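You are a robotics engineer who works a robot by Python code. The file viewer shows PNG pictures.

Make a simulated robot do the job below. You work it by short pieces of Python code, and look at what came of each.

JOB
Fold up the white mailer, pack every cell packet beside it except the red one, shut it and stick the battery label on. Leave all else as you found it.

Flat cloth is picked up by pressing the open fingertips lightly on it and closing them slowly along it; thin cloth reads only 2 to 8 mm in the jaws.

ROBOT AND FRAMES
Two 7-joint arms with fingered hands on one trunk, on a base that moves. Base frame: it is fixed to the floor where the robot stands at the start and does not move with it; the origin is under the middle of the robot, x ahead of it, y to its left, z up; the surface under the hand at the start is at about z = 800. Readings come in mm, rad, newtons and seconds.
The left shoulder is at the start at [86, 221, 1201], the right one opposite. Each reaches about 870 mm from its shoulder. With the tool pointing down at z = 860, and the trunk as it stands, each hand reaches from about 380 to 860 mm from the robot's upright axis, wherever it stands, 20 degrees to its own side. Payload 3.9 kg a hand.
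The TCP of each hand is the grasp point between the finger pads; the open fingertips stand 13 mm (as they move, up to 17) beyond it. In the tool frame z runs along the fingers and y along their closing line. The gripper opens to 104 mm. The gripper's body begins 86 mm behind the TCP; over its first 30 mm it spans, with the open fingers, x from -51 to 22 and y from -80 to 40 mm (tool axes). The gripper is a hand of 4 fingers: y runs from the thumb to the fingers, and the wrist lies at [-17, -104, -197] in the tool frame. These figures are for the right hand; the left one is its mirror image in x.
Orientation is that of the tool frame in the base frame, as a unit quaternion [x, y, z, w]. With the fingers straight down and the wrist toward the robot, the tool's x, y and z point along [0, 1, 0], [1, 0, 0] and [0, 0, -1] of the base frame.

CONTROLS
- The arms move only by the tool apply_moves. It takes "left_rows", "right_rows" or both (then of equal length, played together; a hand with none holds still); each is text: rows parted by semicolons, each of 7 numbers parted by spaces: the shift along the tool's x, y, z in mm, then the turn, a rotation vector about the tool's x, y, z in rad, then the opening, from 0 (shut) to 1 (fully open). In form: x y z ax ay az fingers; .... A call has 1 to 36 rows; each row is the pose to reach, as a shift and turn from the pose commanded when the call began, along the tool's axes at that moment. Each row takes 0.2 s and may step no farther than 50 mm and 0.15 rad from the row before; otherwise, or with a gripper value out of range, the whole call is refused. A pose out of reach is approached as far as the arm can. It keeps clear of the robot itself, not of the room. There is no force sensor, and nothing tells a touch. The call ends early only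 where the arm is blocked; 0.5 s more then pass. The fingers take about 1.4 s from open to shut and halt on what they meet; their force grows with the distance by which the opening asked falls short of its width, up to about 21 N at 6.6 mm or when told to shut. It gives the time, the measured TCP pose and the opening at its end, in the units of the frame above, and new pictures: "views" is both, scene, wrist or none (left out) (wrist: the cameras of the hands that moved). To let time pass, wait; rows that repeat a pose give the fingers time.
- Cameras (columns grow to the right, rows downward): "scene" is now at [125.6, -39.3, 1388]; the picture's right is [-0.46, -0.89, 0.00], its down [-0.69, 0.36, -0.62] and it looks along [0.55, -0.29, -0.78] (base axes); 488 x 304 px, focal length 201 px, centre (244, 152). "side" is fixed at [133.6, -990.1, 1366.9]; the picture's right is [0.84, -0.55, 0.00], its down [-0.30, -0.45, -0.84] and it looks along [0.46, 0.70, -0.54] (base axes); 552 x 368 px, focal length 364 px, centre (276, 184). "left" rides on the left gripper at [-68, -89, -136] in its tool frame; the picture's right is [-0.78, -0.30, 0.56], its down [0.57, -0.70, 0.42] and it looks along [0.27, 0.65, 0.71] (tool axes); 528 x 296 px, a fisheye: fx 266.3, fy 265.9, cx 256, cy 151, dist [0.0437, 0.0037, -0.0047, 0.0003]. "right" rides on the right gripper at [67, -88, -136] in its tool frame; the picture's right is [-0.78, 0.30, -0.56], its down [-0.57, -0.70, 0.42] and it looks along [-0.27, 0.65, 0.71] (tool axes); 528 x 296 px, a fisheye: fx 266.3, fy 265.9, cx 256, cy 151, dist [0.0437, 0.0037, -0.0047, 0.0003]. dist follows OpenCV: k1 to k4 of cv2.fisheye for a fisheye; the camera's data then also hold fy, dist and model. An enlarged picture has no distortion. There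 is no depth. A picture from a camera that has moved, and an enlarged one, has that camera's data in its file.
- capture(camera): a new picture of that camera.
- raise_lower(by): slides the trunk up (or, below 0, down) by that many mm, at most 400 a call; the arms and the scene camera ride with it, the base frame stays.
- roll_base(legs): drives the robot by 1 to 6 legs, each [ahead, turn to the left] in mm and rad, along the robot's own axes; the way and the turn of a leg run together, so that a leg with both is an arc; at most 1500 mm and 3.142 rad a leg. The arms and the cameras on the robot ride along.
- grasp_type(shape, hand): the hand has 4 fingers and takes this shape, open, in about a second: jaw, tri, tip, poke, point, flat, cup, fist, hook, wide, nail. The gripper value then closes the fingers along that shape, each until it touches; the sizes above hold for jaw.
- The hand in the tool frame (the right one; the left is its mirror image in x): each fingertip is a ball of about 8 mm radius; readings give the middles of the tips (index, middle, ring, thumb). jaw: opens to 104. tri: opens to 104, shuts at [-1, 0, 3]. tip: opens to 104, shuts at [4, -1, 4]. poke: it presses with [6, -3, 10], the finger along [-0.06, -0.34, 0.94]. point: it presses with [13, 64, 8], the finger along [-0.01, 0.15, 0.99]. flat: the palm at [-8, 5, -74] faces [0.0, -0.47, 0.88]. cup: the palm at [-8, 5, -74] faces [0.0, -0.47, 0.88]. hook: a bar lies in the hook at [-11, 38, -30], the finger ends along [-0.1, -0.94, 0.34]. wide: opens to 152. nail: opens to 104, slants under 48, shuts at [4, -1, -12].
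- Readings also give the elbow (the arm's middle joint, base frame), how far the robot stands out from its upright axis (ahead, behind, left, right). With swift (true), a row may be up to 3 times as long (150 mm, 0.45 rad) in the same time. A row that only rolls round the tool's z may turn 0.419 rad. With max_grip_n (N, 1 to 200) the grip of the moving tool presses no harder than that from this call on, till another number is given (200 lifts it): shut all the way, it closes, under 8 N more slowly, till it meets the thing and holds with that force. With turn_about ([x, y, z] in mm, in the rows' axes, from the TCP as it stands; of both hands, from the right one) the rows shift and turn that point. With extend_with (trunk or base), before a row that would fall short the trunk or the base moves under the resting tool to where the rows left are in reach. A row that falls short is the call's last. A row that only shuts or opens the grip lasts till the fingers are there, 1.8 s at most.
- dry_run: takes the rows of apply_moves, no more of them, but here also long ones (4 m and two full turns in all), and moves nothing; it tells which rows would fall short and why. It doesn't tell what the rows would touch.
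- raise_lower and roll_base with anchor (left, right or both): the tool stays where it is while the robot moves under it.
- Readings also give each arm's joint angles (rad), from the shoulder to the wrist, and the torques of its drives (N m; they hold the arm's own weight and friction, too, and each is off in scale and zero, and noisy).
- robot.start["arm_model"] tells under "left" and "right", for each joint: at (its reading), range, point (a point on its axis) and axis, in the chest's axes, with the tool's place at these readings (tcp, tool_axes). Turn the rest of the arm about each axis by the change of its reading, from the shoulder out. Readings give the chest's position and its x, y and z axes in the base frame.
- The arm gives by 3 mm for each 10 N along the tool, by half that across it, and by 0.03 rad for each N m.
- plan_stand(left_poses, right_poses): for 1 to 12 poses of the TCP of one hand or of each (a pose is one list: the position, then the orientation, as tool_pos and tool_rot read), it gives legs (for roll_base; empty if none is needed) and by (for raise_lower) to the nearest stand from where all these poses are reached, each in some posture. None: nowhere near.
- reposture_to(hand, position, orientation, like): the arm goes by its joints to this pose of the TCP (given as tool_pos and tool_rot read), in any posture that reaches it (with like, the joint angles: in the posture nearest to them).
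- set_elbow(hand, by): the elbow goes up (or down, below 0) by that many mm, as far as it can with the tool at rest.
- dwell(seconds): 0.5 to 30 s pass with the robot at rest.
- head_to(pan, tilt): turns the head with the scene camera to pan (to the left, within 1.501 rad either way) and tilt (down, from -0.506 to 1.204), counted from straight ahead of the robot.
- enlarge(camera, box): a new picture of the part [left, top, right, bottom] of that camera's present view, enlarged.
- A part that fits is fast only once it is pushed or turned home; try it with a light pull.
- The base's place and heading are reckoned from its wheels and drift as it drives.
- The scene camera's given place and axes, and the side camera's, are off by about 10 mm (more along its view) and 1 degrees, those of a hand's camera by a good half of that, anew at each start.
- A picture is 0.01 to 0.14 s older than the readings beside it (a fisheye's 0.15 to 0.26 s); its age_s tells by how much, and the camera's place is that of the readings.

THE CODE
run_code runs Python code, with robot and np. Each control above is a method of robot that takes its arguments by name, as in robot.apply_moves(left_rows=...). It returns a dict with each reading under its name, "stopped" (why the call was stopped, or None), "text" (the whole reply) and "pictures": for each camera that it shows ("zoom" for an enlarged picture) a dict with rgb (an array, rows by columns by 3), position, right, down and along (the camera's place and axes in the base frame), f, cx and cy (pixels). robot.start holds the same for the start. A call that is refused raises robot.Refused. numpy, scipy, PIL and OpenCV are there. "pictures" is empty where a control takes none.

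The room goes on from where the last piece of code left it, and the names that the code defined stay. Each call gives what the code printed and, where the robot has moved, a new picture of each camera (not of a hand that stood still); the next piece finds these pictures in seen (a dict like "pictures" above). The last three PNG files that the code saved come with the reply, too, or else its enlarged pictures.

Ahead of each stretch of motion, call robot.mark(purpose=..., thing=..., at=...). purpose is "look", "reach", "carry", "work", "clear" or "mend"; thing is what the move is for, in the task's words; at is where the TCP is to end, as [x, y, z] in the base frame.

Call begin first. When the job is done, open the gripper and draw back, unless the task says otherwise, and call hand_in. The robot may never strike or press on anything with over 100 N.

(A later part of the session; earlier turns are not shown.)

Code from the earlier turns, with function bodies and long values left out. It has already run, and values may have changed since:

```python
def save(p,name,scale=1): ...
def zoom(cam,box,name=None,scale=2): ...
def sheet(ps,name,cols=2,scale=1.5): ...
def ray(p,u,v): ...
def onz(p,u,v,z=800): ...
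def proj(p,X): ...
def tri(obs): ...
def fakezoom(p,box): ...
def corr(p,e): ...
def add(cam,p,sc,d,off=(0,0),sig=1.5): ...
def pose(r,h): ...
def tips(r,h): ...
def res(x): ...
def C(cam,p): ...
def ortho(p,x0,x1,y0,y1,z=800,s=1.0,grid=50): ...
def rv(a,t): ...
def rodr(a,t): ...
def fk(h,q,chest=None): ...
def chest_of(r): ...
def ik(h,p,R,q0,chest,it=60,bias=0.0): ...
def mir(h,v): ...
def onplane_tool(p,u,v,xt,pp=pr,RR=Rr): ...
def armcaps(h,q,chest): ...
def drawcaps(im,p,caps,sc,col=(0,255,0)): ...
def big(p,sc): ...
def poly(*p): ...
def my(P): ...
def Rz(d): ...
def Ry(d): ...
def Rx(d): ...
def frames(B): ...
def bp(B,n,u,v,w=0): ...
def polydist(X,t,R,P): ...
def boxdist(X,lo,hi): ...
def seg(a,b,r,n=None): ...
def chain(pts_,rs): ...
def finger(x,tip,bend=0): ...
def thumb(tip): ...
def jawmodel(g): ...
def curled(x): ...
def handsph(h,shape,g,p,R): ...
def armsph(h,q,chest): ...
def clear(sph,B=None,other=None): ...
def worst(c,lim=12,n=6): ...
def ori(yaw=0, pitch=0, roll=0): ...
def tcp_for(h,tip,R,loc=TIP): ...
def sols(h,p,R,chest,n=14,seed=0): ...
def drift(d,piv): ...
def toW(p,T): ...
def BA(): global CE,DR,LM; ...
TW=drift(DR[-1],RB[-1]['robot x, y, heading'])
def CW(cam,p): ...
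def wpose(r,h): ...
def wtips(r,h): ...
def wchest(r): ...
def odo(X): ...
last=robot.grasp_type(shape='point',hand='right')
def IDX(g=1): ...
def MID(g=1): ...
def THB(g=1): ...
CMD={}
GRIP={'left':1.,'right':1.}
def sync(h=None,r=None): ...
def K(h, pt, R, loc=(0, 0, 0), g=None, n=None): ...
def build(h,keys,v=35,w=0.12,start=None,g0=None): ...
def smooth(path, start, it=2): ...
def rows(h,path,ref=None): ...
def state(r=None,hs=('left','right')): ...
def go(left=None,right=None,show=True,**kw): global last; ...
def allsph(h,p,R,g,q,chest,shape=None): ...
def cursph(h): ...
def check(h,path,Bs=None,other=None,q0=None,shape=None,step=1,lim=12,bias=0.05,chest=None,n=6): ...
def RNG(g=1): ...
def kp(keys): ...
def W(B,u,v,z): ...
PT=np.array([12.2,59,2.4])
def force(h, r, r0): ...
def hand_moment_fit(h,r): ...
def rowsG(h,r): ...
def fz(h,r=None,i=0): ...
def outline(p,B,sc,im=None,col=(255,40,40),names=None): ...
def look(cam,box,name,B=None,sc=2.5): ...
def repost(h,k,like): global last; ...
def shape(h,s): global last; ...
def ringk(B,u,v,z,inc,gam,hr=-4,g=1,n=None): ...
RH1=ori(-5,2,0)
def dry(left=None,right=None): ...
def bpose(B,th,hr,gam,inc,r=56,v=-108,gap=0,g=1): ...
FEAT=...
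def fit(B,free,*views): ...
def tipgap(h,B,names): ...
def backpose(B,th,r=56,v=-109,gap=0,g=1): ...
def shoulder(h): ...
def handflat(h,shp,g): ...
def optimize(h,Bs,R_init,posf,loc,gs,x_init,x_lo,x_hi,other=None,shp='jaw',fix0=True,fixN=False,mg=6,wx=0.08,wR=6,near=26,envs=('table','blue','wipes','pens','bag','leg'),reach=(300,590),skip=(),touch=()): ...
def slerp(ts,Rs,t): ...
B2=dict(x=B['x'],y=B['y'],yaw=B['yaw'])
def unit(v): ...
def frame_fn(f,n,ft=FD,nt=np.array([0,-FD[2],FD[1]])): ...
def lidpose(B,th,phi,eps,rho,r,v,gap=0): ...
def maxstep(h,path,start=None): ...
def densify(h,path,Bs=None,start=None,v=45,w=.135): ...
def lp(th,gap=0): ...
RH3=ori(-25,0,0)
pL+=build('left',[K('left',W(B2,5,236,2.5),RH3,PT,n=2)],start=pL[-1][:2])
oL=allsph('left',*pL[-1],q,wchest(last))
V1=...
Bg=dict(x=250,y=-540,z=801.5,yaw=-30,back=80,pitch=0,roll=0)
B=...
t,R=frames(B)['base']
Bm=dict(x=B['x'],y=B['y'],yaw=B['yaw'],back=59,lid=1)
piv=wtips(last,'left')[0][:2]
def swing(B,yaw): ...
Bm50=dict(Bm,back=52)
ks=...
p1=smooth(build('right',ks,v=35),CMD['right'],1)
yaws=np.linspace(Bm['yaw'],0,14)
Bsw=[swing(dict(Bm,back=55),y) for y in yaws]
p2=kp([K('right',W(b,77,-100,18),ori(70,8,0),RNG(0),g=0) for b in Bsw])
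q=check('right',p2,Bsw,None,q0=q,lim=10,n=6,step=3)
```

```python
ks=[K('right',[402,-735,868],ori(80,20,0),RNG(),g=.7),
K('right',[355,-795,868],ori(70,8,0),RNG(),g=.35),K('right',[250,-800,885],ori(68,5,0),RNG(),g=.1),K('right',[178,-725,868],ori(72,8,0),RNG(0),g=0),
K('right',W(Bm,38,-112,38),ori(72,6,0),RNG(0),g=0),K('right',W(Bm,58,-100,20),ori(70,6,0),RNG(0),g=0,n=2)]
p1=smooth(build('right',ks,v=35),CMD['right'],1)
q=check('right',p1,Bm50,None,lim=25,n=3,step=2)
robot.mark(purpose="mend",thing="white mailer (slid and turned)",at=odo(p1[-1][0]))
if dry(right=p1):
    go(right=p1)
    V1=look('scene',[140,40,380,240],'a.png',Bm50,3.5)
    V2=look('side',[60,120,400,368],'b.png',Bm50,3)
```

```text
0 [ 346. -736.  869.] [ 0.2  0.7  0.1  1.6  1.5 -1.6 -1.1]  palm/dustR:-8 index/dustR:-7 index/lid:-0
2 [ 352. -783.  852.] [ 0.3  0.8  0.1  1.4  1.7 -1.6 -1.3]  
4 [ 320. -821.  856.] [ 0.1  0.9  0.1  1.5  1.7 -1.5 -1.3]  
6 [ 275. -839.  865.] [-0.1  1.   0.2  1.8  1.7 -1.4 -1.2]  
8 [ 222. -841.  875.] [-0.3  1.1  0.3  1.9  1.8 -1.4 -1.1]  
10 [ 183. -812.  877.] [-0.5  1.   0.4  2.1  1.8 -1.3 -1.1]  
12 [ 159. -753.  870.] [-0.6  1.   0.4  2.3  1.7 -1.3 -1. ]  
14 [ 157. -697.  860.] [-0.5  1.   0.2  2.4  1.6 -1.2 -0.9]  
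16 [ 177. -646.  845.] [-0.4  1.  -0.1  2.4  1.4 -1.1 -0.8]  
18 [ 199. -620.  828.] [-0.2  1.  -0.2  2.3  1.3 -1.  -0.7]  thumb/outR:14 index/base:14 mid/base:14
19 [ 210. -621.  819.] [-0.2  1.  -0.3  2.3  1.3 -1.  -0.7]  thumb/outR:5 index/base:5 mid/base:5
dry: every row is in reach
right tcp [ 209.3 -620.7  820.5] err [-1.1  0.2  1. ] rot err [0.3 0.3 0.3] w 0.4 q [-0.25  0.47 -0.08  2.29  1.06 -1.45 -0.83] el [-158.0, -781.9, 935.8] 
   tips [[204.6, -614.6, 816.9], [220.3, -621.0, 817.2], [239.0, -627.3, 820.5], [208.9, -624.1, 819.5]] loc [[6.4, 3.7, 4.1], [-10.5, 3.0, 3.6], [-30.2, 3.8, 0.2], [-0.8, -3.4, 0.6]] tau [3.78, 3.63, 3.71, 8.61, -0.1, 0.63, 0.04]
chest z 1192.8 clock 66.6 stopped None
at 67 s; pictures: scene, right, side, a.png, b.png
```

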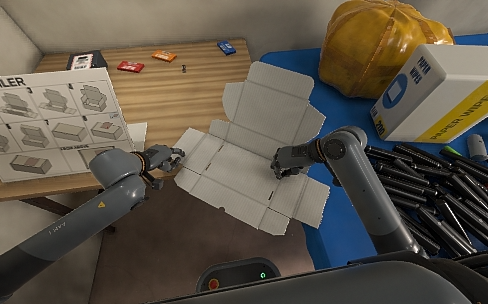

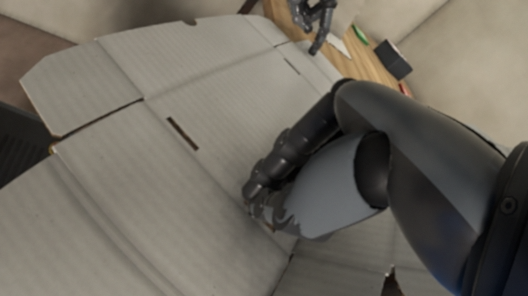

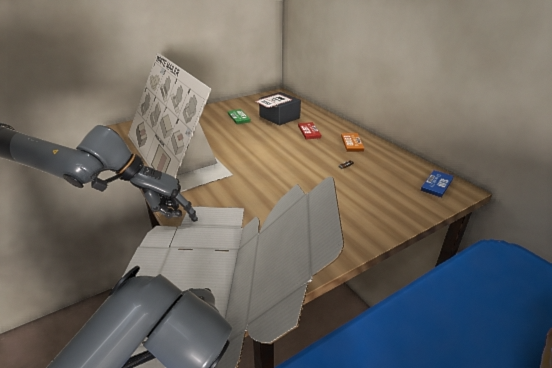

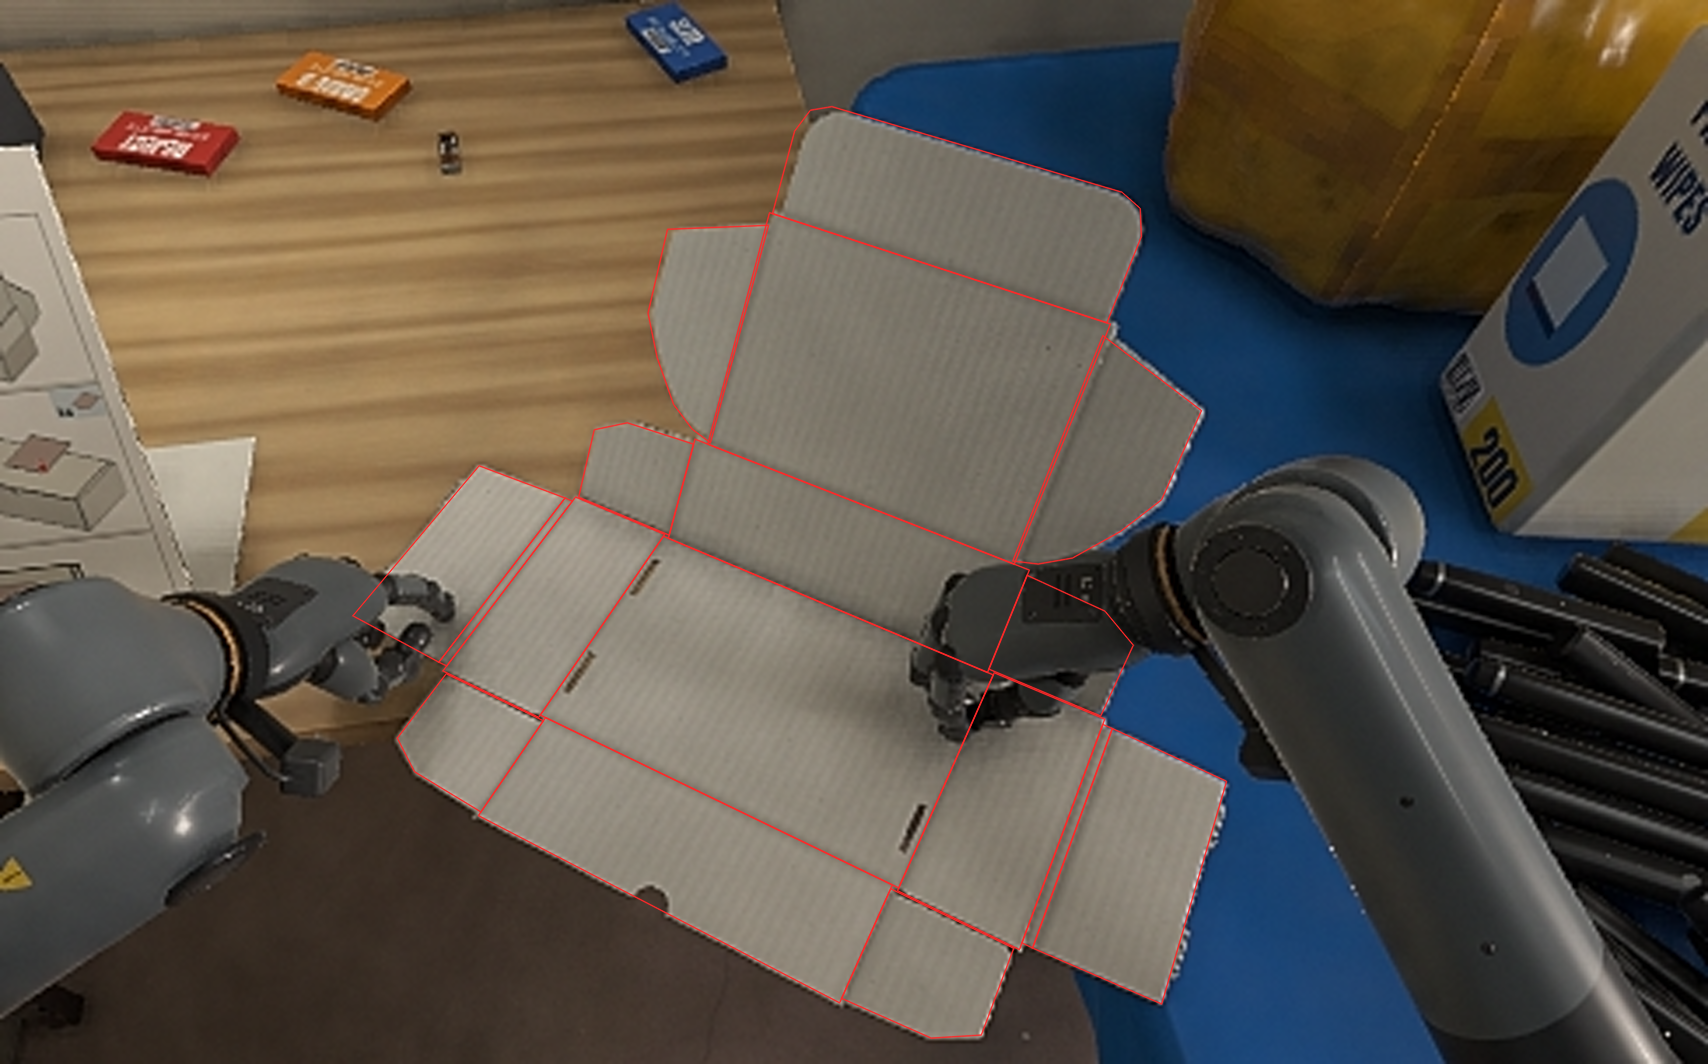

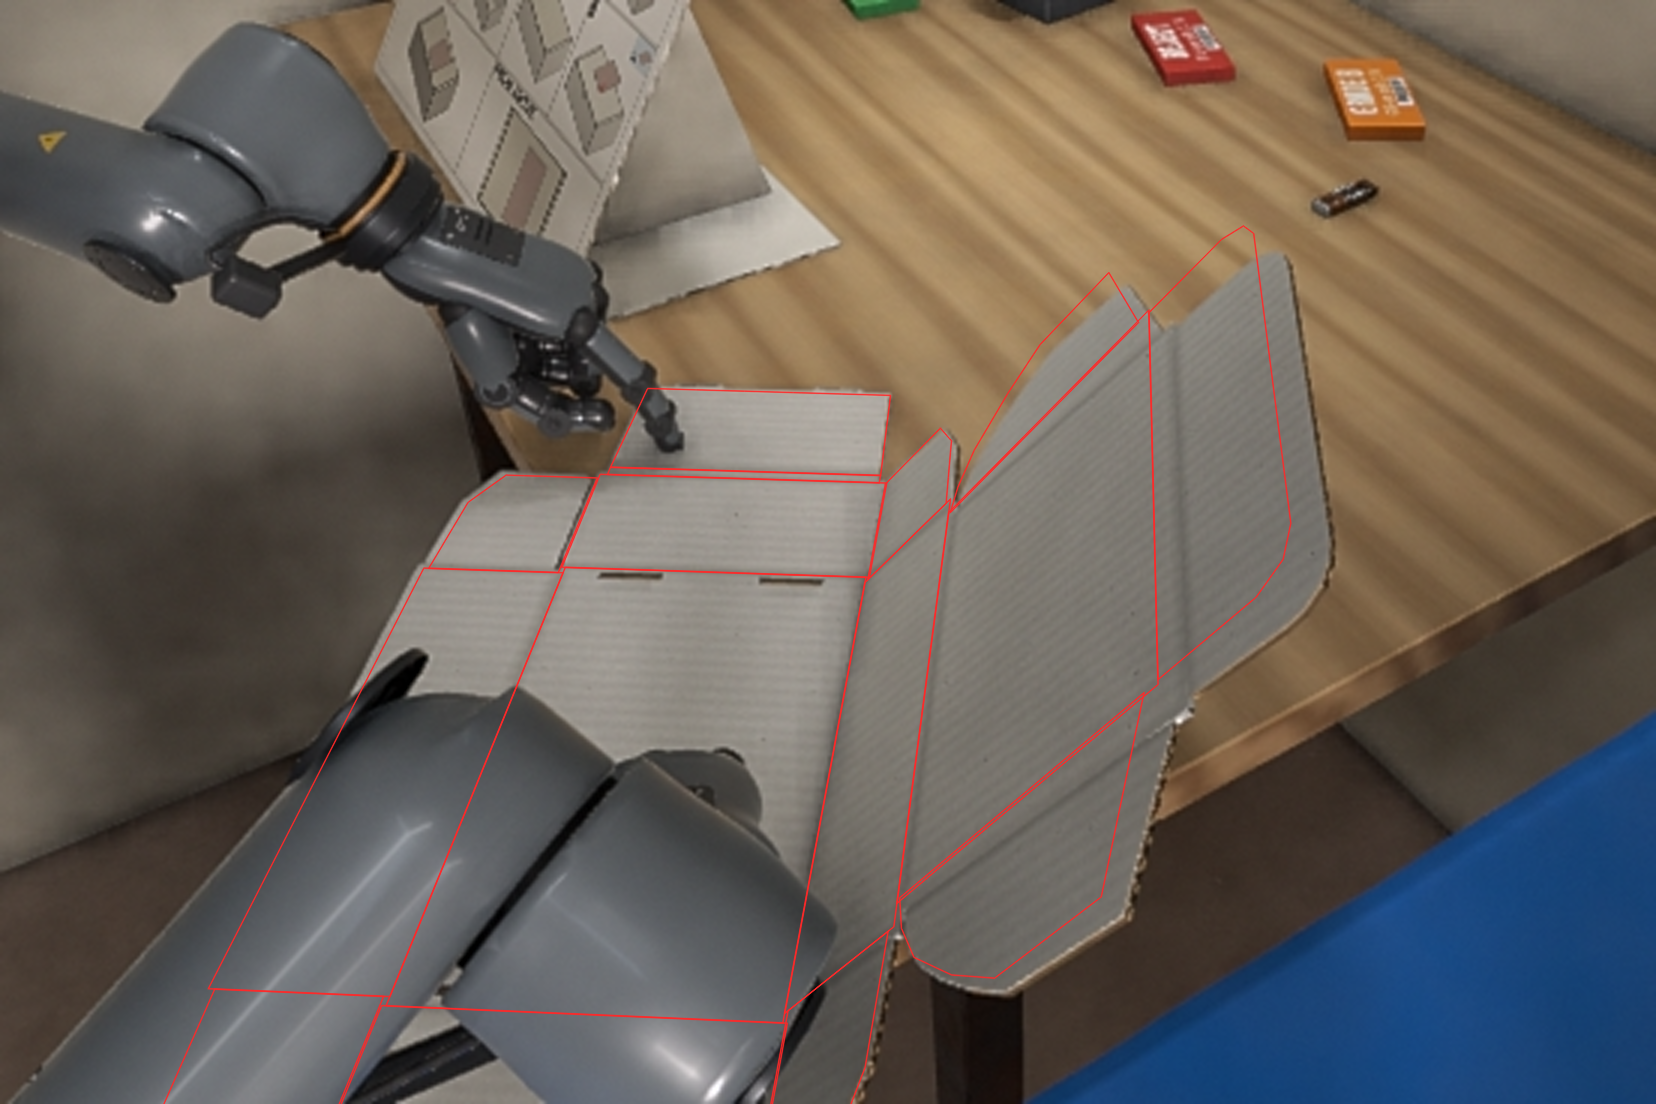

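```python
RPUSH=ori(70,6,0)@Ry(9);RG0=np.array([-30.2,3.8,0.2])
yaws=Bm['yaw']*(1+np.cos(np.linspace(0,np.pi,17)))/2*0.4+Bm['yaw']*np.linspace(1,0,17)*0.6
Bsw=[swing(dict(Bm,back=47),y) for y in yaws]
p2=build('right',[K('right',W(Bm,68,-100,12.5),RPUSH,RG0,g=0,n=2)])+kp([K('right',W(b,74.5,-100,12.5),RPUSH,RG0,g=0) for b in Bsw])
q=check('right',p2,[Bsw[0]]*2+Bsw,None,lim=6,n=6,step=4)
if dry(right=p2):
    robot.mark(purpose="mend",thing="white mailer (swing it back square)",at=odo(p2[-1][0]))
    go(right=p2);state(hs=('left',))
    V1=look('scene',[140,20,380,220],'a.png',Bsw[-1],3.5)
```

```text
0 [ 215. -622.  818.] [-0.2  0.5 -0.1  2.2  1.1 -1.5 -0.8]  mid/base:3 thumb/outR:3 thumb/base:4 index/base:4 ring/base:6
4 [ 243. -632.  817.] [-0.   0.7 -0.2  2.1  1.3 -1.4 -0.7]  ring/back:-0 mid/base:1 ring/base:2 thumb/outR:2 thumb/base:2 index/base:4
8 [ 297. -639.  817.] [ 0.1  0.8 -0.3  1.9  1.4 -1.3 -0.8]  ring/back:-1 mid/base:1 ring/base:2 thumb/base:2 thumb/outR:3 index/base:4
12 [ 359. -636.  817.] [ 0.4  0.8 -0.4  1.6  1.5 -1.3 -0.8]  ring/back:-1 mid/base:1 ring/base:2 thumb/base:2 index/base:4 mid/table:4
16 [ 412. -624.  817.] [ 0.6  0.7 -0.5  1.4  1.5 -1.3 -0.9]  ring/back:-2 mid/base:1 ring/base:2 thumb/base:2 index/base:4 mid/table:4
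18 [ 430. -618.  817.] [ 0.6  0.7 -0.5  1.3  1.5 -1.3 -0.9]  ring/back:-2 mid/base:1 ring/base:2 thumb/base:2 index/base:4 mid/table:4
dry: every row is in reach
right tcp [ 429.2 -618.5  816.6] err [-0.4 -0.5 -0.4] rot err [ 0.3 -0.3  0.4] w 0.4 q [ 0.58  0.44 -0.17  1.27  1.23 -1.48 -0.95] el [82.4, -749.0, 990.8] 
   tips [[424.0, -612.4, 814.0], [439.6, -618.5, 811.8], [458.7, -625.2, 813.4], [428.7, -621.8, 815.5]] loc [[6.4, 3.7, 4.1], [-10.5, 3.0, 3.6], [-30.2, 3.2, -1.1], [-0.8, -3.4, 0.6]] tau [13.19, 5.79, 3.88, 6.97, -0.46, 0.74, -0.05]
chest z 1192.8 clock 70.8 stopped None
left tcp [ 290.  -275.9  807.1] err [ 0.8 -2.7  2.2] rot err [-0.4 -0.8 -0.1] w 95.9 q [ 0.12  1.01 -0.75  2.21  0.38 -0.94  0.67] el [-46.8, 25.1, 1022.3] 
   tips [[341.7, -314.6, 808.0], [287.5, -262.9, 863.0], [292.6, -243.3, 868.1], [309.2, -304.7, 834.3]] loc [[-13.2, 63.2, 0.1], [10.7, -6.9, -56.0], [30.6, -10.5, -61.2], [-18.0, 30.0, -26.7]] tau [6.53, 4.67, 4.81, 4.8, -0.51, -0.29, 0.1]
chest z 1192.8 clock 70.8 stopped None
at 71 s; pictures: scene, right, left, side, a.png
```

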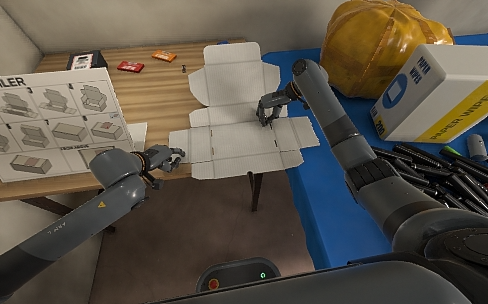

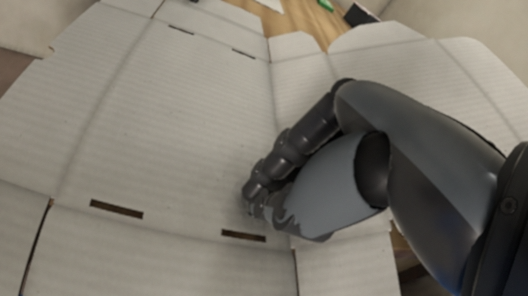

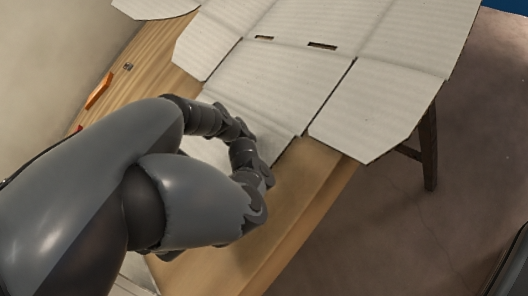

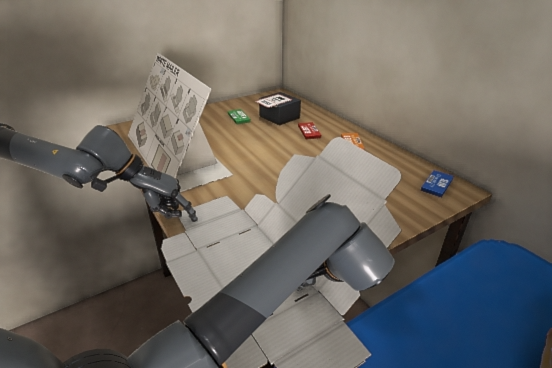

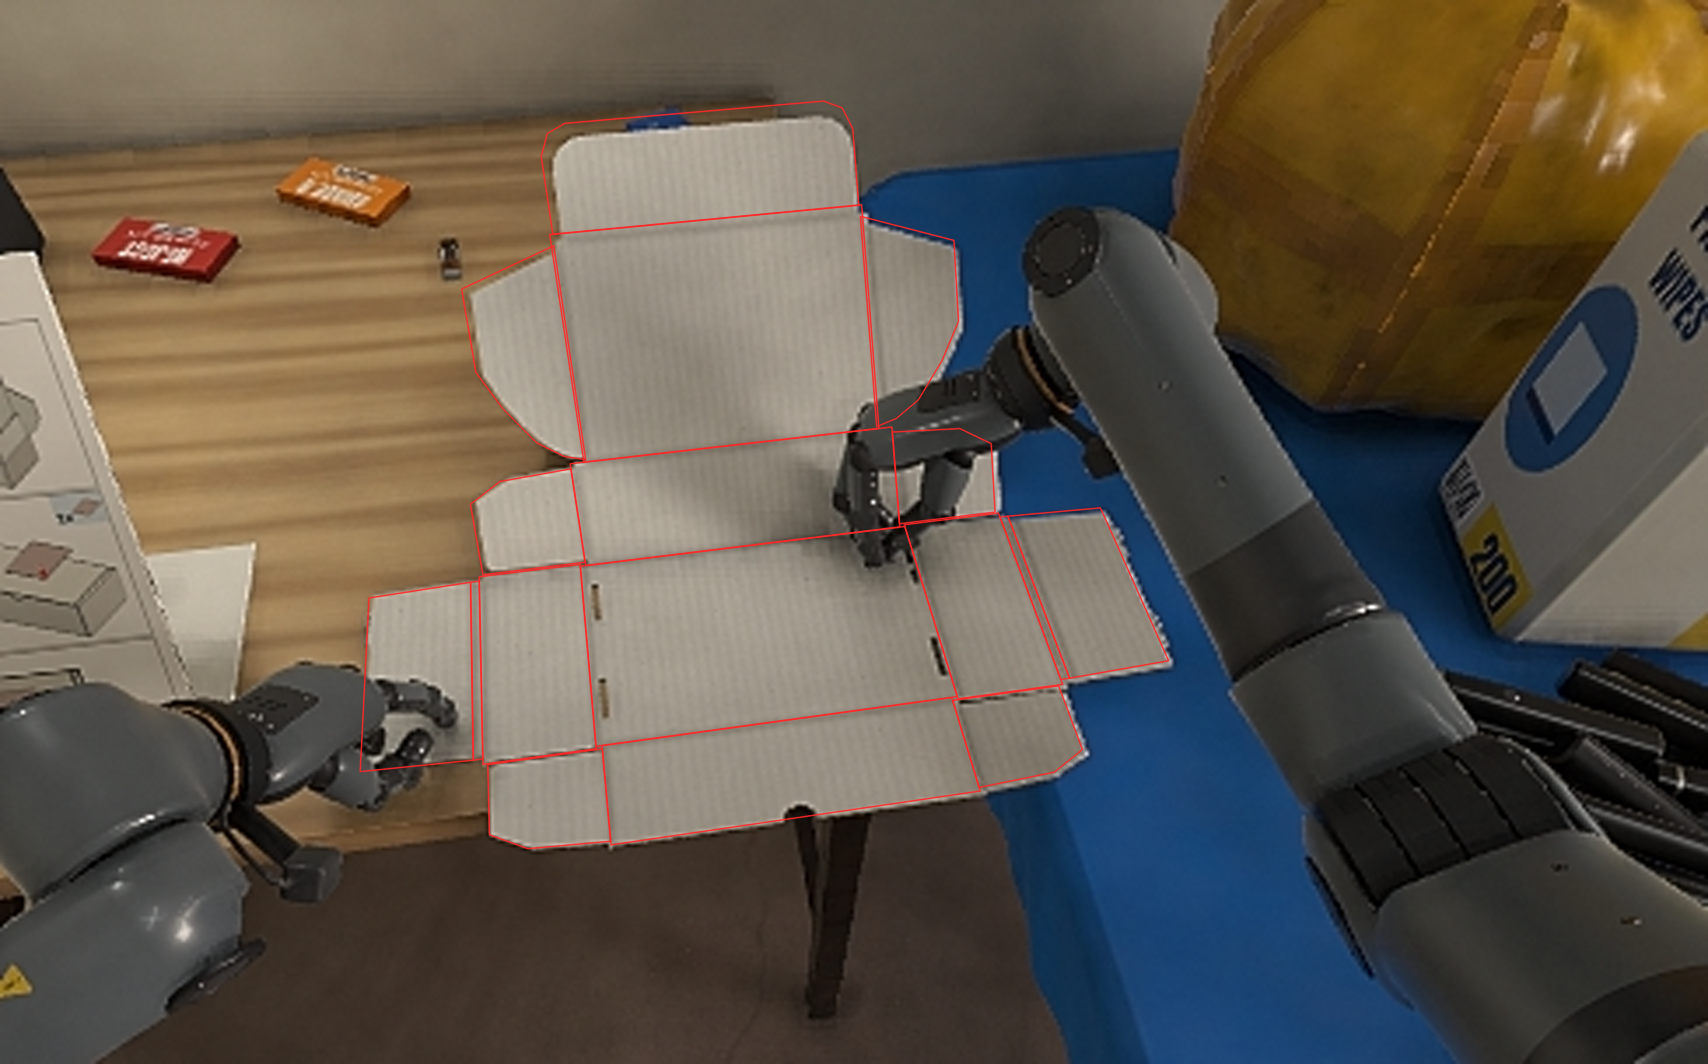

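```python
B=fit(dict(Bsw[-1],back=43),['x','y','yaw','back','lid'],(V1,{'slotLB1':(594,585),'slotLB0':(597,619),'slotLF1':(602,680),'slotLF0':(605,718),'slotRF1':(933,638),'slotRF0':(943,675),'inLB':(370,597),'inRB':(1106,510),'inRF':(1173,663),'earFL':(488,835),'earFR':(1089,754),'frontL':(609,847),'frontR':(985,793),'dustL':(472,293),'dustR':(956,242),'earBR':(994,444),'earBL':(472,504),'lidR':(868,213)}))
B3=dict(x=B['x'],y=B['y'],yaw=B['yaw'])
TT=[45,60,75,90,104,116,128]
def lp(th,gap=0,v=None):
    I=lambda a:np.interp(min(th,128),TT,a)
    k=lidpose(B3,min(th,128),I([-28,-18,0,26,44,52,56]),I([4,4,5,7,10,17,26]),I([4,5,8,18,42,56,54]),150,-138,0)
    R=k['R'] if th<=128 else slerp([128,160],[k['R'],ori(85,0,0)],[th])[0]
    return K('right',bp(dict(B3,back=th),'back',75.3+np.interp(th,[45,70,130,165],[150,160,160,130]),v or np.interp(th,[45,110,150],[-138,-138,-100]),-(7.5+gap)),R,IDX(),g=1,n=1)
k0=lp(45,16,-205);k1=lp(45,12,-160);k2=lp(45,6);
for k in (k0,k1,k2): k['n']=None
ks=[K('right',W(B3,52,-108,28),RPUSH,RG0,g=0,n=2),K('right',W(B3,45,-190,75),ori(68,25,-25),RG0,g=.2),K('right',W(B3,120,-232,105),slerp([0,1],[ori(68,25,-25),k0['R']],[.6])[0],IDX(.7),g=.7),k0,k1,k2]
p1=smooth(build('right',ks,v=35,w=.13),CMD['right'],1)
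q=check('right',p1,dict(B3,back=45),None,lim=22,n=4,step=2)
ths=[50,56,62,68,74,80,85,90,95,100,105,110,115,120,126,132,138,144,150,156,161,166,170]
p2=kp([lp(t) for t in ths]);Bs=[dict(B3,back=t) for t in ths]
q=check('right',p2,Bs,cursph('left'),q0=q,lim=8,n=5,step=2)
print(maxstep('right',p1),maxstep('right',p2,p1[-1]));dry(right=p1);dry(right=p1[::2]+p2)
for t in (100,130,150,170): print(t,worst(clear(cursph('left'),dict(B3,back=t)),30,8))
```

```text
{'x': 383.2, 'y': -525.9, 'yaw': -0.5, 'back': 46.2, 'lid': -5.2} rms px 1.6 []
0 [ 417. -623.  825.] [ 0.5  0.5 -0.2  1.4  1.3 -1.5 -0.9]  mid/base:9 ring/base:10 thumb/base:10 ring/back:11
2 [ 404. -642.  842.] [ 0.4  0.6 -0.2  1.5  1.3 -1.4 -0.8]  
4 [ 403. -670.  860.] [ 0.3  0.6 -0.1  1.6  1.4 -1.3 -0.7]  
6 [ 404. -696.  877.] [ 0.2  0.6  0.   1.7  1.4 -1.2 -0.6]  
8 [ 412. -712.  880.] [ 0.3  0.6  0.1  1.6  1.5 -1.2 -0.5]  
10 [ 422. -725.  882.] [ 0.4  0.6  0.1  1.3  1.7 -1.3 -0.5]  
12 [ 432. -739.  885.] [ 0.5  0.7  0.1  1.1  1.7 -1.4 -0.4]  
14 [ 442. -753.  889.] [ 0.7  0.7  0.1  0.7  1.8 -1.5 -0.4]  
16 [ 453. -767.  895.] [ 0.9  0.7  0.4  0.2  1.5 -1.7 -0.4] ERR 22 
18 [ 467. -770.  899.] [ 0.9  0.6  0.5  0.2  1.5 -1.7 -0.2] ERR 42 
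20 [ 485. -762.  902.] [ 0.9  0.6  0.6  0.2  1.5 -1.7  0. ] ERR 53 
22 [ 504. -755.  906.] [ 0.9  0.6  0.7  0.2  1.5 -1.7  0.2] ERR 59 
24 [ 521. -744.  909.] [ 0.9  0.5  0.8  0.2  1.5 -1.6  0.4] ERR 58 
26 [ 520. -704.  912.] [ 0.9  0.5  0.7  0.2  1.5 -1.6  0.4] ERR 38 index/dustR:9 mid/dustR:10 ring/dustR:13 palm/inR:20
27 [ 517. -682.  916.] [ 0.8  0.3  0.7  0.5  1.5 -1.5  0.6] ERR 24 index/dustR:4 mid/dustR:5 ring/dustR:8 palm/earBR:9
0 [ 504. -683.  927.] [ 0.9  0.5  0.7  0.2  1.5 -1.6  0.3] ERR 22 index/dustR:-2 mid/dustR:-1 ring/dustR:3
2 [ 481. -686.  940.] [ 0.9  0.5  0.7  0.2  1.5 -1.7  0.1] ERR 23 index/dustR:-2 mid/dustR:-0 ring/dustR:4
4 [ 454. -692.  948.] [ 1.   0.5  0.5  0.2  1.5 -1.8 -0.1] ERR 12 index/dustR:-2 mid/dustR:1 ring/dustR:6
6 [ 430. -699.  949.] [ 1.2  0.6  1.   0.1  0.7 -1.8 -0.5] ERR 10 index/dustR:-2 mid/dustR:3
8 [ 412. -708.  944.] [ 1.5  0.3  2.3  0.8 -0.9 -1.9 -1.2]  index/dustR:-2 mid/dustR:8
10 [ 400. -717.  939.] [ 1.6  0.2  2.1  1.  -0.9 -2.  -1.7]  index/dustR:-2
12 [ 387. -717.  935.] [ 1.6  0.1  2.1  1.2 -0.9 -2.  -2. ]  index/dustR:-2
14 [ 363. -708.  926.] [ 1.7 -0.1  2.1  1.4 -1.  -1.9 -2.2]  index/dustR:-2
16 [ 346. -698.  905.] [ 1.7 -0.1  2.2  1.4 -1.  -1.9 -2.3]  index/dustR:-3 index/lid:-0
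18 [ 340. -686.  879.] [ 1.7 -0.2  2.2  1.4 -1.1 -1.8 -2.4]  index/lid:-3 index/dustR:-2
20 [ 341. -686.  856.] [ 1.6 -0.2  2.2  1.4 -1.1 -1.7 -2.4]  index/lid:-3 index/dustR:-2 mid/lid:5 mid/dustR:5
22 [ 338. -686.  835.] [ 1.6 -0.2  2.2  1.4 -1.1 -1.7 -2.4]  index/lid:-3 index/dustR:-2 mid/lid:1 mid/dustR:1
(22.7, 0.127) (16.9, 0.244)
dry: right hand would fall short: row 16, 17, 18, 19, 20, 21, 22, 23, 24, 25, 26, 27, 28 (row 16: the arm is stretched; short by 5.0 mm and 0.052 rad; the last pose is in reach with the trunk moved by -150.0 mm; with extend_with the robot looks for a place from which the rows are in reach)
right fingertips at the last pose, as now bent (base frame): [[528.0, -680.0, 921.0], [517.0, -673.0, 909.0], [505.0, -667.0, 894.0], [517.0, -681.0, 917.0]]
dry: right hand would fall short: row 5, 6, 7, 8, 9, 10, 11 (row 5: the arm is stretched; short by 14.0 mm and 0.175 rad; another posture of the arm reaches the last pose; with extend_with the robot looks for a place from which the rows are in reach)
right fingertips at the last pose, as now bent (base frame): [[334.0, -679.0, 831.0], [352.0, -682.0, 832.0], [371.0, -685.0, 836.0], [341.0, -687.0, 834.0]]
100 index/inL:-5 index/table:-2 index/brL:7 index/outL:13 thumb/inL:19 thumb/table:22 thumb/brL:26 thumb/outL:30
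130 index/inL:-5 index/table:-2 index/brL:7 index/outL:13 thumb/inL:19 thumb/table:22 thumb/brL:26 thumb/outL:30
150 index/inL:-5 index/table:-2 index/brL:7 index/outL:13 thumb/inL:19 thumb/table:22 thumb/brL:26 thumb/outL:30
170 index/inL:-5 index/table:-2 index/brL:7 index/outL:13 thumb/inL:19 thumb/table:22 thumb/brL:26 thumb/outL:30
at 71 s; pictures: scene, side
```

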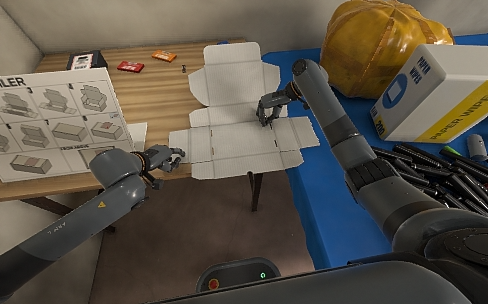

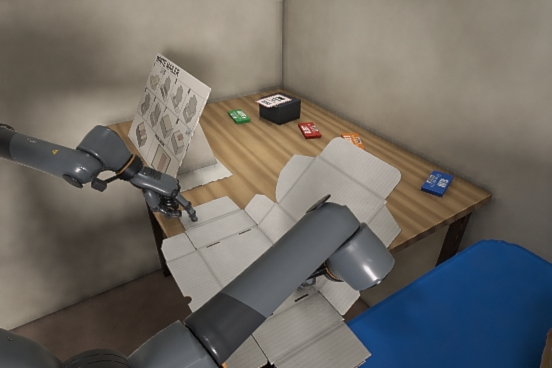

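```python
ch3=(wchest(last)[0]+[90,0,0],wchest(last)[1])
def hook(th,gap=0,v=10):
    I=lambda a:np.interp(th,[45,70,95,125,150,172],a)
    R=ori(I([15,15,20,30,40,45]),I([-22,-20,-15,-15,-18,-20]),0)
    r=I([272,262,258,256,250,240]);w=I([22,14,9,8,8,8])
    return K('right',bp(dict(B3,back=th),'back',75.3+r,v,-(w+gap)),R,IDX(),g=1,n=1)
ths=[45,50,56,62,68,74,80,86,92,98,104,110,116,122,128,134,140,146,152,157,162,166,170]
p2=kp([hook(t) for t in ths]);Bs=[dict(B3,back=t) for t in ths]
q=ik('right',*p2[0][:2],[0.9,0.5,-0.2,1.0,1.5,-1.7,-2.],ch3,bias=.05)[0]
q=check('right',p2,Bs,cursph('left'),q0=q,lim=12,n=5,step=2,chest=ch3)
print('side approach')
ths=[50,56,62,68,74,80,85,90,95,100,105,110,115,120,126,132,138,144,150,156,161,166,170]
p2=kp([lp(t) for t in ths]);Bs=[dict(B3,back=t) for t in ths]
q=ik('right',*p1[18][:2],[0.5,0.5,0.2,1.0,1.6,-1.5,0],ch3,bias=.05)[0]
q=check('right',p1[18:]+p2,[Bs[0]]*(len(p1)-18)+Bs,cursph('left'),q0=q,lim=0,n=2,step=3,chest=ch3)
```

```text
0 [ 618. -544. 1004.] [ 1.2  0.3 -0.5  0.9  0.8 -1.6  0.3]  index/tuck:1 mid/tuck:7
2 [ 574. -544. 1038.] [ 1.1  0.5 -0.6  1.3  0.9 -1.8  0.4]  index/tuck:-0 mid/tuck:6
4 [ 521. -543. 1063.] [ 1.1  0.7 -0.6  1.6  1.1 -1.8  0.6]  index/tuck:-1 mid/tuck:5
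6 [ 466. -545. 1078.] [ 1.1  0.9 -0.7  1.9  1.3 -1.7  0.8]  index/tuck:0 mid/tuck:7
8 [ 410. -547. 1080.] [ 1.1  1.1 -0.8  2.2  1.4 -1.6  0.9]  index/tuck:-0 mid/tuck:8
10 [ 357. -549. 1072.] [ 1.1  1.3 -0.8  2.4  1.4 -1.5  0.9]  index/tuck:-1 mid/tuck:8
12 [ 309. -552. 1055.] [ 0.6  0.8 -0.4  2.5  1.1 -2.   0.8] ERR 12 index/tuck:-2 mid/tuck:8
14 [ 266. -555. 1027.] [ 0.6  0.8 -0.4  2.5  1.1 -2.   0.7] ERR 54 index/tuck:-2 mid/tuck:7
16 [ 232. -558.  990.] [ 0.4  0.7 -0.5  2.5  1.  -2.   0.6] ERR 78 index/tuck:-2 mid/tuck:7
18 [ 208. -560.  947.] [ 0.1  0.5 -0.5  2.5  0.6 -2.   0.3] ERR 79 index/tuck:-2 mid/tuck:5
20 [ 196. -561.  907.] [-0.4 -0.4 -0.7  2.5 -0.5 -2.  -0.7] ERR 16 index/tuck:-2 mid/tuck:3 mid/lid:7 ring/lid:12
22 [ 192. -561.  875.] [-0.6 -0.4 -0.6  2.5 -0.4 -1.9 -0.8]  index/tuck:-2 mid/tuck:1 mid/lid:2 ring/lid:7 ring/tuck:11
side approach
0 [ 467. -770.  899.] [ 0.4  0.6  0.4  0.9  1.9 -1.7  0.1]  
3 [ 494. -758.  904.] [ 0.5  0.5  0.4  0.7  1.9 -1.6  0.3]  
6 [ 521. -744.  909.] [ 0.5  0.5  0.4  0.7  1.9 -1.6  0.6]  
9 [ 517. -682.  916.] [ 0.3  0.3  0.4  1.1  1.9 -1.4  0.7]  
12 [ 481. -686.  940.] [ 0.4  0.4  0.4  1.1  1.9 -1.6  0.5]  index/dustR:-2 mid/dustR:-0
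15 [ 441. -696.  949.] [ 0.3  0.6  0.3  1.3  1.9 -1.7  0.2]  index/dustR:-2
18 [ 412. -708.  944.] [ 0.2  0.7  0.2  1.6  1.9 -1.6 -0.2]  index/dustR:-2
21 [ 394. -720.  937.] [ 0.1  0.9  0.1  1.8  1.8 -1.5 -0.7]  index/dustR:-2
24 [ 363. -708.  926.] [-0.   1.   0.1  2.1  1.8 -1.4 -0.8]  index/dustR:-2
27 [ 342. -692.  892.] [-0.   1.1 -0.   2.1  1.7 -1.3 -0.9]  index/dustR:-3 index/lid:-3
30 [ 341. -686.  856.] [ 0.1  1.1 -0.2  2.1  1.6 -1.3 -1. ]  index/lid:-3 index/dustR:-2
32 [ 338. -686.  835.] [ 0.1  1.1 -0.3  2.1  1.6 -1.2 -1. ]  index/lid:-3 index/dustR:-2
at 71 s; pictures: none, as the robot has not moved
```

```python
robot.mark(purpose="reach",thing="white mailer's lid",at=odo(CMD['right'][0]))
last=robot.roll_base(legs=[[90,0]],anchor='both')
print(last['robot x, y, heading']);state()
def cmd_tips(h): return robot.dry_run(**{h+'_rows':'0 0 0 0 0 0 %.2f'%GRIP[h]})['text'].split('frame): ')[-1], (((CMD[h][0]+np.array(last[h+'_fingertips'])@CMD[h][1].T)-TW[1])@TW[0]).round(1).tolist()
print(cmd_tips('left'));print(cmd_tips('right'))
V1=look('scene',[20,10,360,220],'a.png',dict(B3,back=44),3.5)
```

```text
[-86.2, -428.6, -0.017]
left tcp [ 290.  -276.6  807.4] err [ 0.7 -3.4  2.5] rot err [-0.3 -0.8 -0.2] w 95.9 q [-0.17  1.09 -0.72  2.42  0.15 -0.92  0.76] el [-26.0, 40.9, 1047.3] 
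   tips [[340.8, -314.5, 808.7], [287.5, -263.7, 863.3], [292.7, -244.1, 868.5], [309.1, -305.5, 834.5]] loc [[-12.6, 62.1, -0.4], [10.7, -6.9, -56.0], [30.6, -10.5, -61.2], [-18.0, 30.0, -26.7]] tau [2.7, 4.37, 3.75, 6.01, -0.51, -0.02, 0.19]
right tcp [ 427.9 -620.5  817.3] err [-1.7 -2.5  0.3] rot err [ 0.3 -0.1  0.1] w 0.4 q [ 0.26  0.46 -0.12  1.72  1.2  -1.52 -0.82] el [85.4, -777.4, 950.7] 
   tips [[422.7, -614.4, 814.7], [438.3, -620.5, 812.5], [456.3, -625.8, 813.3], [427.4, -623.9, 816.2]] loc [[6.4, 3.7, 4.1], [-10.5, 3.0, 3.6], [-28.9, 4.2, 0.0], [-0.8, -3.4, 0.6]] tau [9.86, 5.29, 3.99, 7.13, 0.09, 0.2, 0.05]
chest z 1193.0 clock 73.3 stopped None
('[[349.0, -313.0, 809.0], [297.0, -261.0, 864.0], [302.0, -242.0, 868.0], [318.0, -303.0, 834.0]]', [[348.1, -308.8, 805.3], [296.1, -257.9, 860.9], [301.4, -238.4, 866.1], [316.9, -299.8, 831.6]])
('[[427.0, -612.0, 815.0], [443.0, -619.0, 813.0], [462.0, -624.0, 813.0], [432.0, -621.0, 816.0]]', [[428.8, -610.9, 814.4], [444.3, -617.2, 812.1], [462.2, -622.8, 812.9], [433.4, -620.4, 815.9]])
at 73 s; pictures: scene, side, a.png
```

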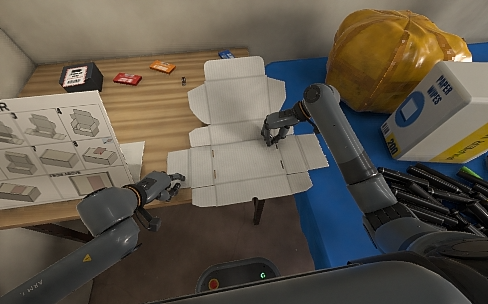

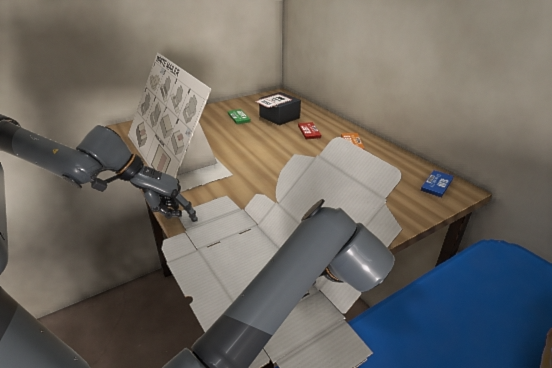

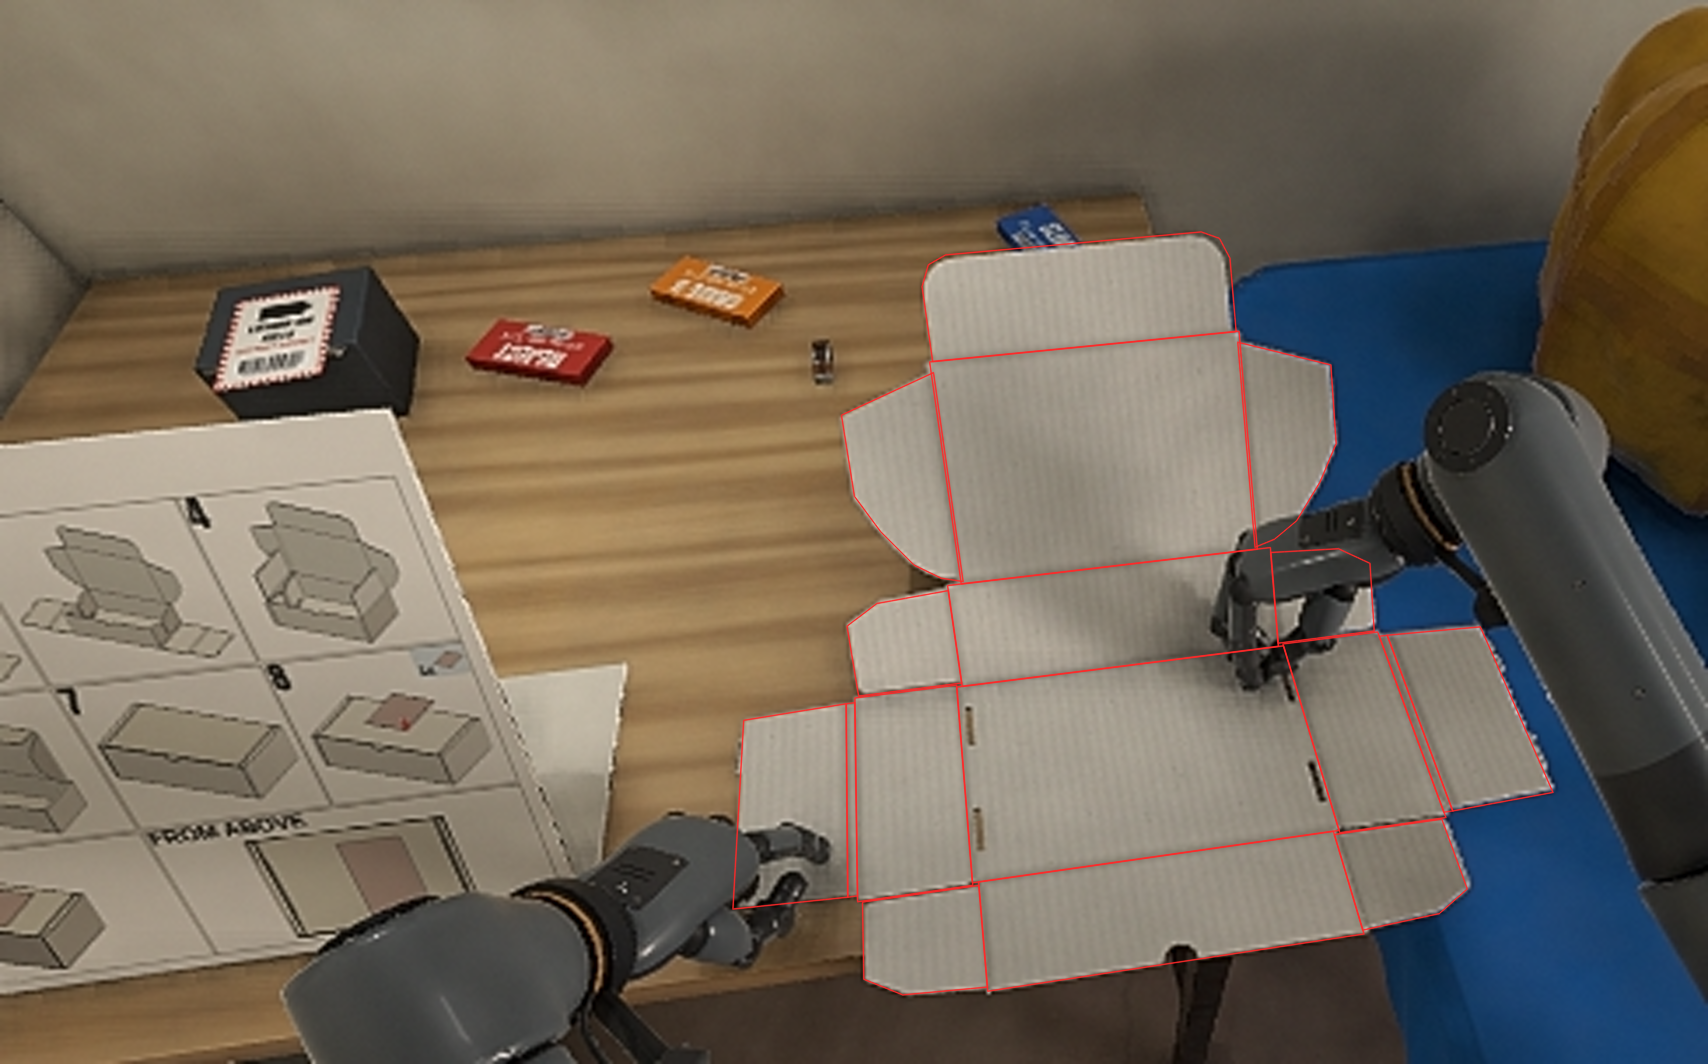

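```python
sync('right')
def lp(th,gap=0,v=None):
    I=lambda a:np.interp(min(th,128),TT,a)
    k=lidpose(B3,min(th,128),I([-24,-16,0,26,44,52,56]),I([4,4,5,7,10,17,26]),I([4,5,8,18,42,56,54]),150,-138,0)
    R=k['R'] if th<=128 else slerp([128,160],[k['R'],ori(85,0,0)],[th])[0]
    return K('right',bp(dict(B3,back=th),'back',75.3+np.interp(th,[45,70,130,165],[150,165,165,125]),v or np.interp(th,[45,110,150],[-138,-138,-100]),-(7.5+gap)),R,IDX(),g=1,n=1)
k0=lp(43,18,-200);k1=lp(43,14,-160);k2=lp(43,6)
for k in (k0,k1,k2): k['n']=None
ks=[K('right',W(B3,52,-108,28),RPUSH,RG0,g=0,n=2),K('right',W(B3,45,-190,75),ori(68,25,-25),RG0,g=.2),K('right',W(B3,120,-228,105),slerp([0,1],[ori(68,25,-25),k0['R']],[.6])[0],IDX(.7),g=.7),k0,k1,k2]
p1=smooth(build('right',ks,v=35,w=.13),CMD['right'],1)
ths=[48,54,60,66,72,78,84,90,95,100]
p2,Bs=densify('right',kp([lp(t) for t in ths]),[dict(B3,back=t) for t in ths],start=p1[-1])
q=check('right',p1+p2,[dict(B3,back=44)]*len(p1)+Bs,None,lim=15,n=3,step=4)
if dry(right=p1+p2):
    robot.mark(purpose="work",thing="white mailer's left side flap (hold down)",at=odo(CMD['left'][0]))
    go(left=[(CMD['left'][0]-[0,0,2.5],CMD['left'][1],1)])
    robot.mark(purpose="reach",thing="white mailer's lid",at=odo(p1[-1][0]))
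    go(right=p1,show=False)
    robot.mark(purpose="work",thing="white mailer's back wall",at=odo(p2[-1][0]))
    go(right=p2);state(hs=('left',))
    V1=look('scene',[130,10,370,220],'a.png',dict(B3,back=100),3.5)
```

```text
0 [ 416. -624.  825.] [ 0.2  0.5 -0.1  1.8  1.3 -1.5 -0.8]  mid/base:9 ring/base:10 thumb/base:10
4 [ 403. -670.  860.] [-0.   0.7  0.   2.   1.4 -1.3 -0.7]  
8 [ 412. -711.  880.] [-0.1  0.7  0.2  1.9  1.6 -1.2 -0.5]  
12 [ 432. -737.  886.] [ 0.1  0.7  0.2  1.5  1.8 -1.4 -0.3]  
16 [ 453. -764.  897.] [ 0.3  0.7  0.2  1.1  1.9 -1.5 -0. ]  
20 [ 487. -759.  902.] [ 0.5  0.6  0.2  0.8  2.  -1.6  0.2]  fore/bag:10 wrist/bag:10
24 [ 526. -741.  906.] [ 0.6  0.5  0.3  0.6  2.  -1.6  0.6]  fore/bag:8 wrist/bag:12
28 [ 509. -684.  925.] [ 0.4  0.4  0.3  1.1  1.9 -1.5  0.7]  index/dustR:-2 mid/dustR:-1 ring/dustR:3
32 [ 474. -689.  948.] [ 0.4  0.4  0.3  1.1  2.  -1.6  0.4]  index/dustR:-2 mid/dustR:0 ring/dustR:4
36 [ 446. -695.  953.] [ 0.3  0.6  0.2  1.3  2.  -1.6  0.2]  index/dustR:-2 mid/dustR:2 ring/dustR:7
40 [ 419. -703.  954.] [ 0.3  0.7  0.1  1.5  1.9 -1.6 -0. ]  index/dustR:-2 mid/dustR:5 ring/dustR:14
44 [ 405. -713.  946.] [ 0.2  0.9  0.1  1.7  1.9 -1.5 -0.4]  index/dustR:-2 mid/dustR:11
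dry: every row is in reach
left tcp [ 290.3 -276.9  807.2] err [ 1.  -3.7  4.8] rot err [-0.7 -1.2 -0.3] w 95.9 q [-0.18  1.09 -0.72  2.42  0.14 -0.9   0.76] el [-31.2, 42.0, 1042.6] 
   tips [[341.0, -314.8, 809.1], [287.5, -263.6, 863.0], [292.6, -244.0, 868.0], [309.1, -305.7, 834.7]] loc [[-12.6, 62.1, -0.4], [10.7, -6.9, -56.0], [30.6, -10.5, -61.2], [-18.0, 30.0, -26.7]] tau [3.35, 3.68, 3.88, 6.33, -0.66, 0.27, 0.21]
chest z 1193.0 clock 73.8 stopped None
right tcp [ 405.3 -712.1  944.7] err [ 0.4  0.7 -1.1] rot err [-0.3  0.2 -0.3] w 103.7 q [ 0.24  0.56  0.31  1.71  1.63 -1.75 -0.37] el [75.0, -809.5, 969.5] 
   tips [[436.2, -664.8, 964.2], [452.2, -673.4, 950.7], [469.1, -686.0, 938.2], [364.8, -752.7, 929.2]] loc [[12.1, 58.4, 2.7], [-10.5, 60.1, 3.6], [-34.8, 59.9, 1.2], [-0.3, -59.4, 0.8]] tau [10.15, 8.79, 3.85, 7.46, 0.74, 0.31, -0.01]
chest z 1192.5 clock 83.6 stopped None
left tcp [ 290.8 -276.5  807.7] err [ 1.5 -3.3  5.3] rot err [-0.7 -1.2 -0.3] w 95.9 q [-0.18  1.09 -0.72  2.42  0.14 -0.9   0.76] el [-31.2, 42.0, 1042.6] 
   tips [[342.2, -314.9, 808.9], [288.0, -263.1, 863.5], [293.1, -243.6, 868.5], [309.6, -305.3, 835.2]] loc [[-12.7, 62.9, 0.3], [10.7, -6.9, -56.0], [30.6, -10.5, -61.2], [-18.0, 30.0, -26.7]] tau [3.27, 3.9, 3.93, 6.29, -0.61, -0.02, 0.16]
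chest z 1192.5 clock 83.6 stopped None
at 84 s; pictures: scene, right, side, a.png
```

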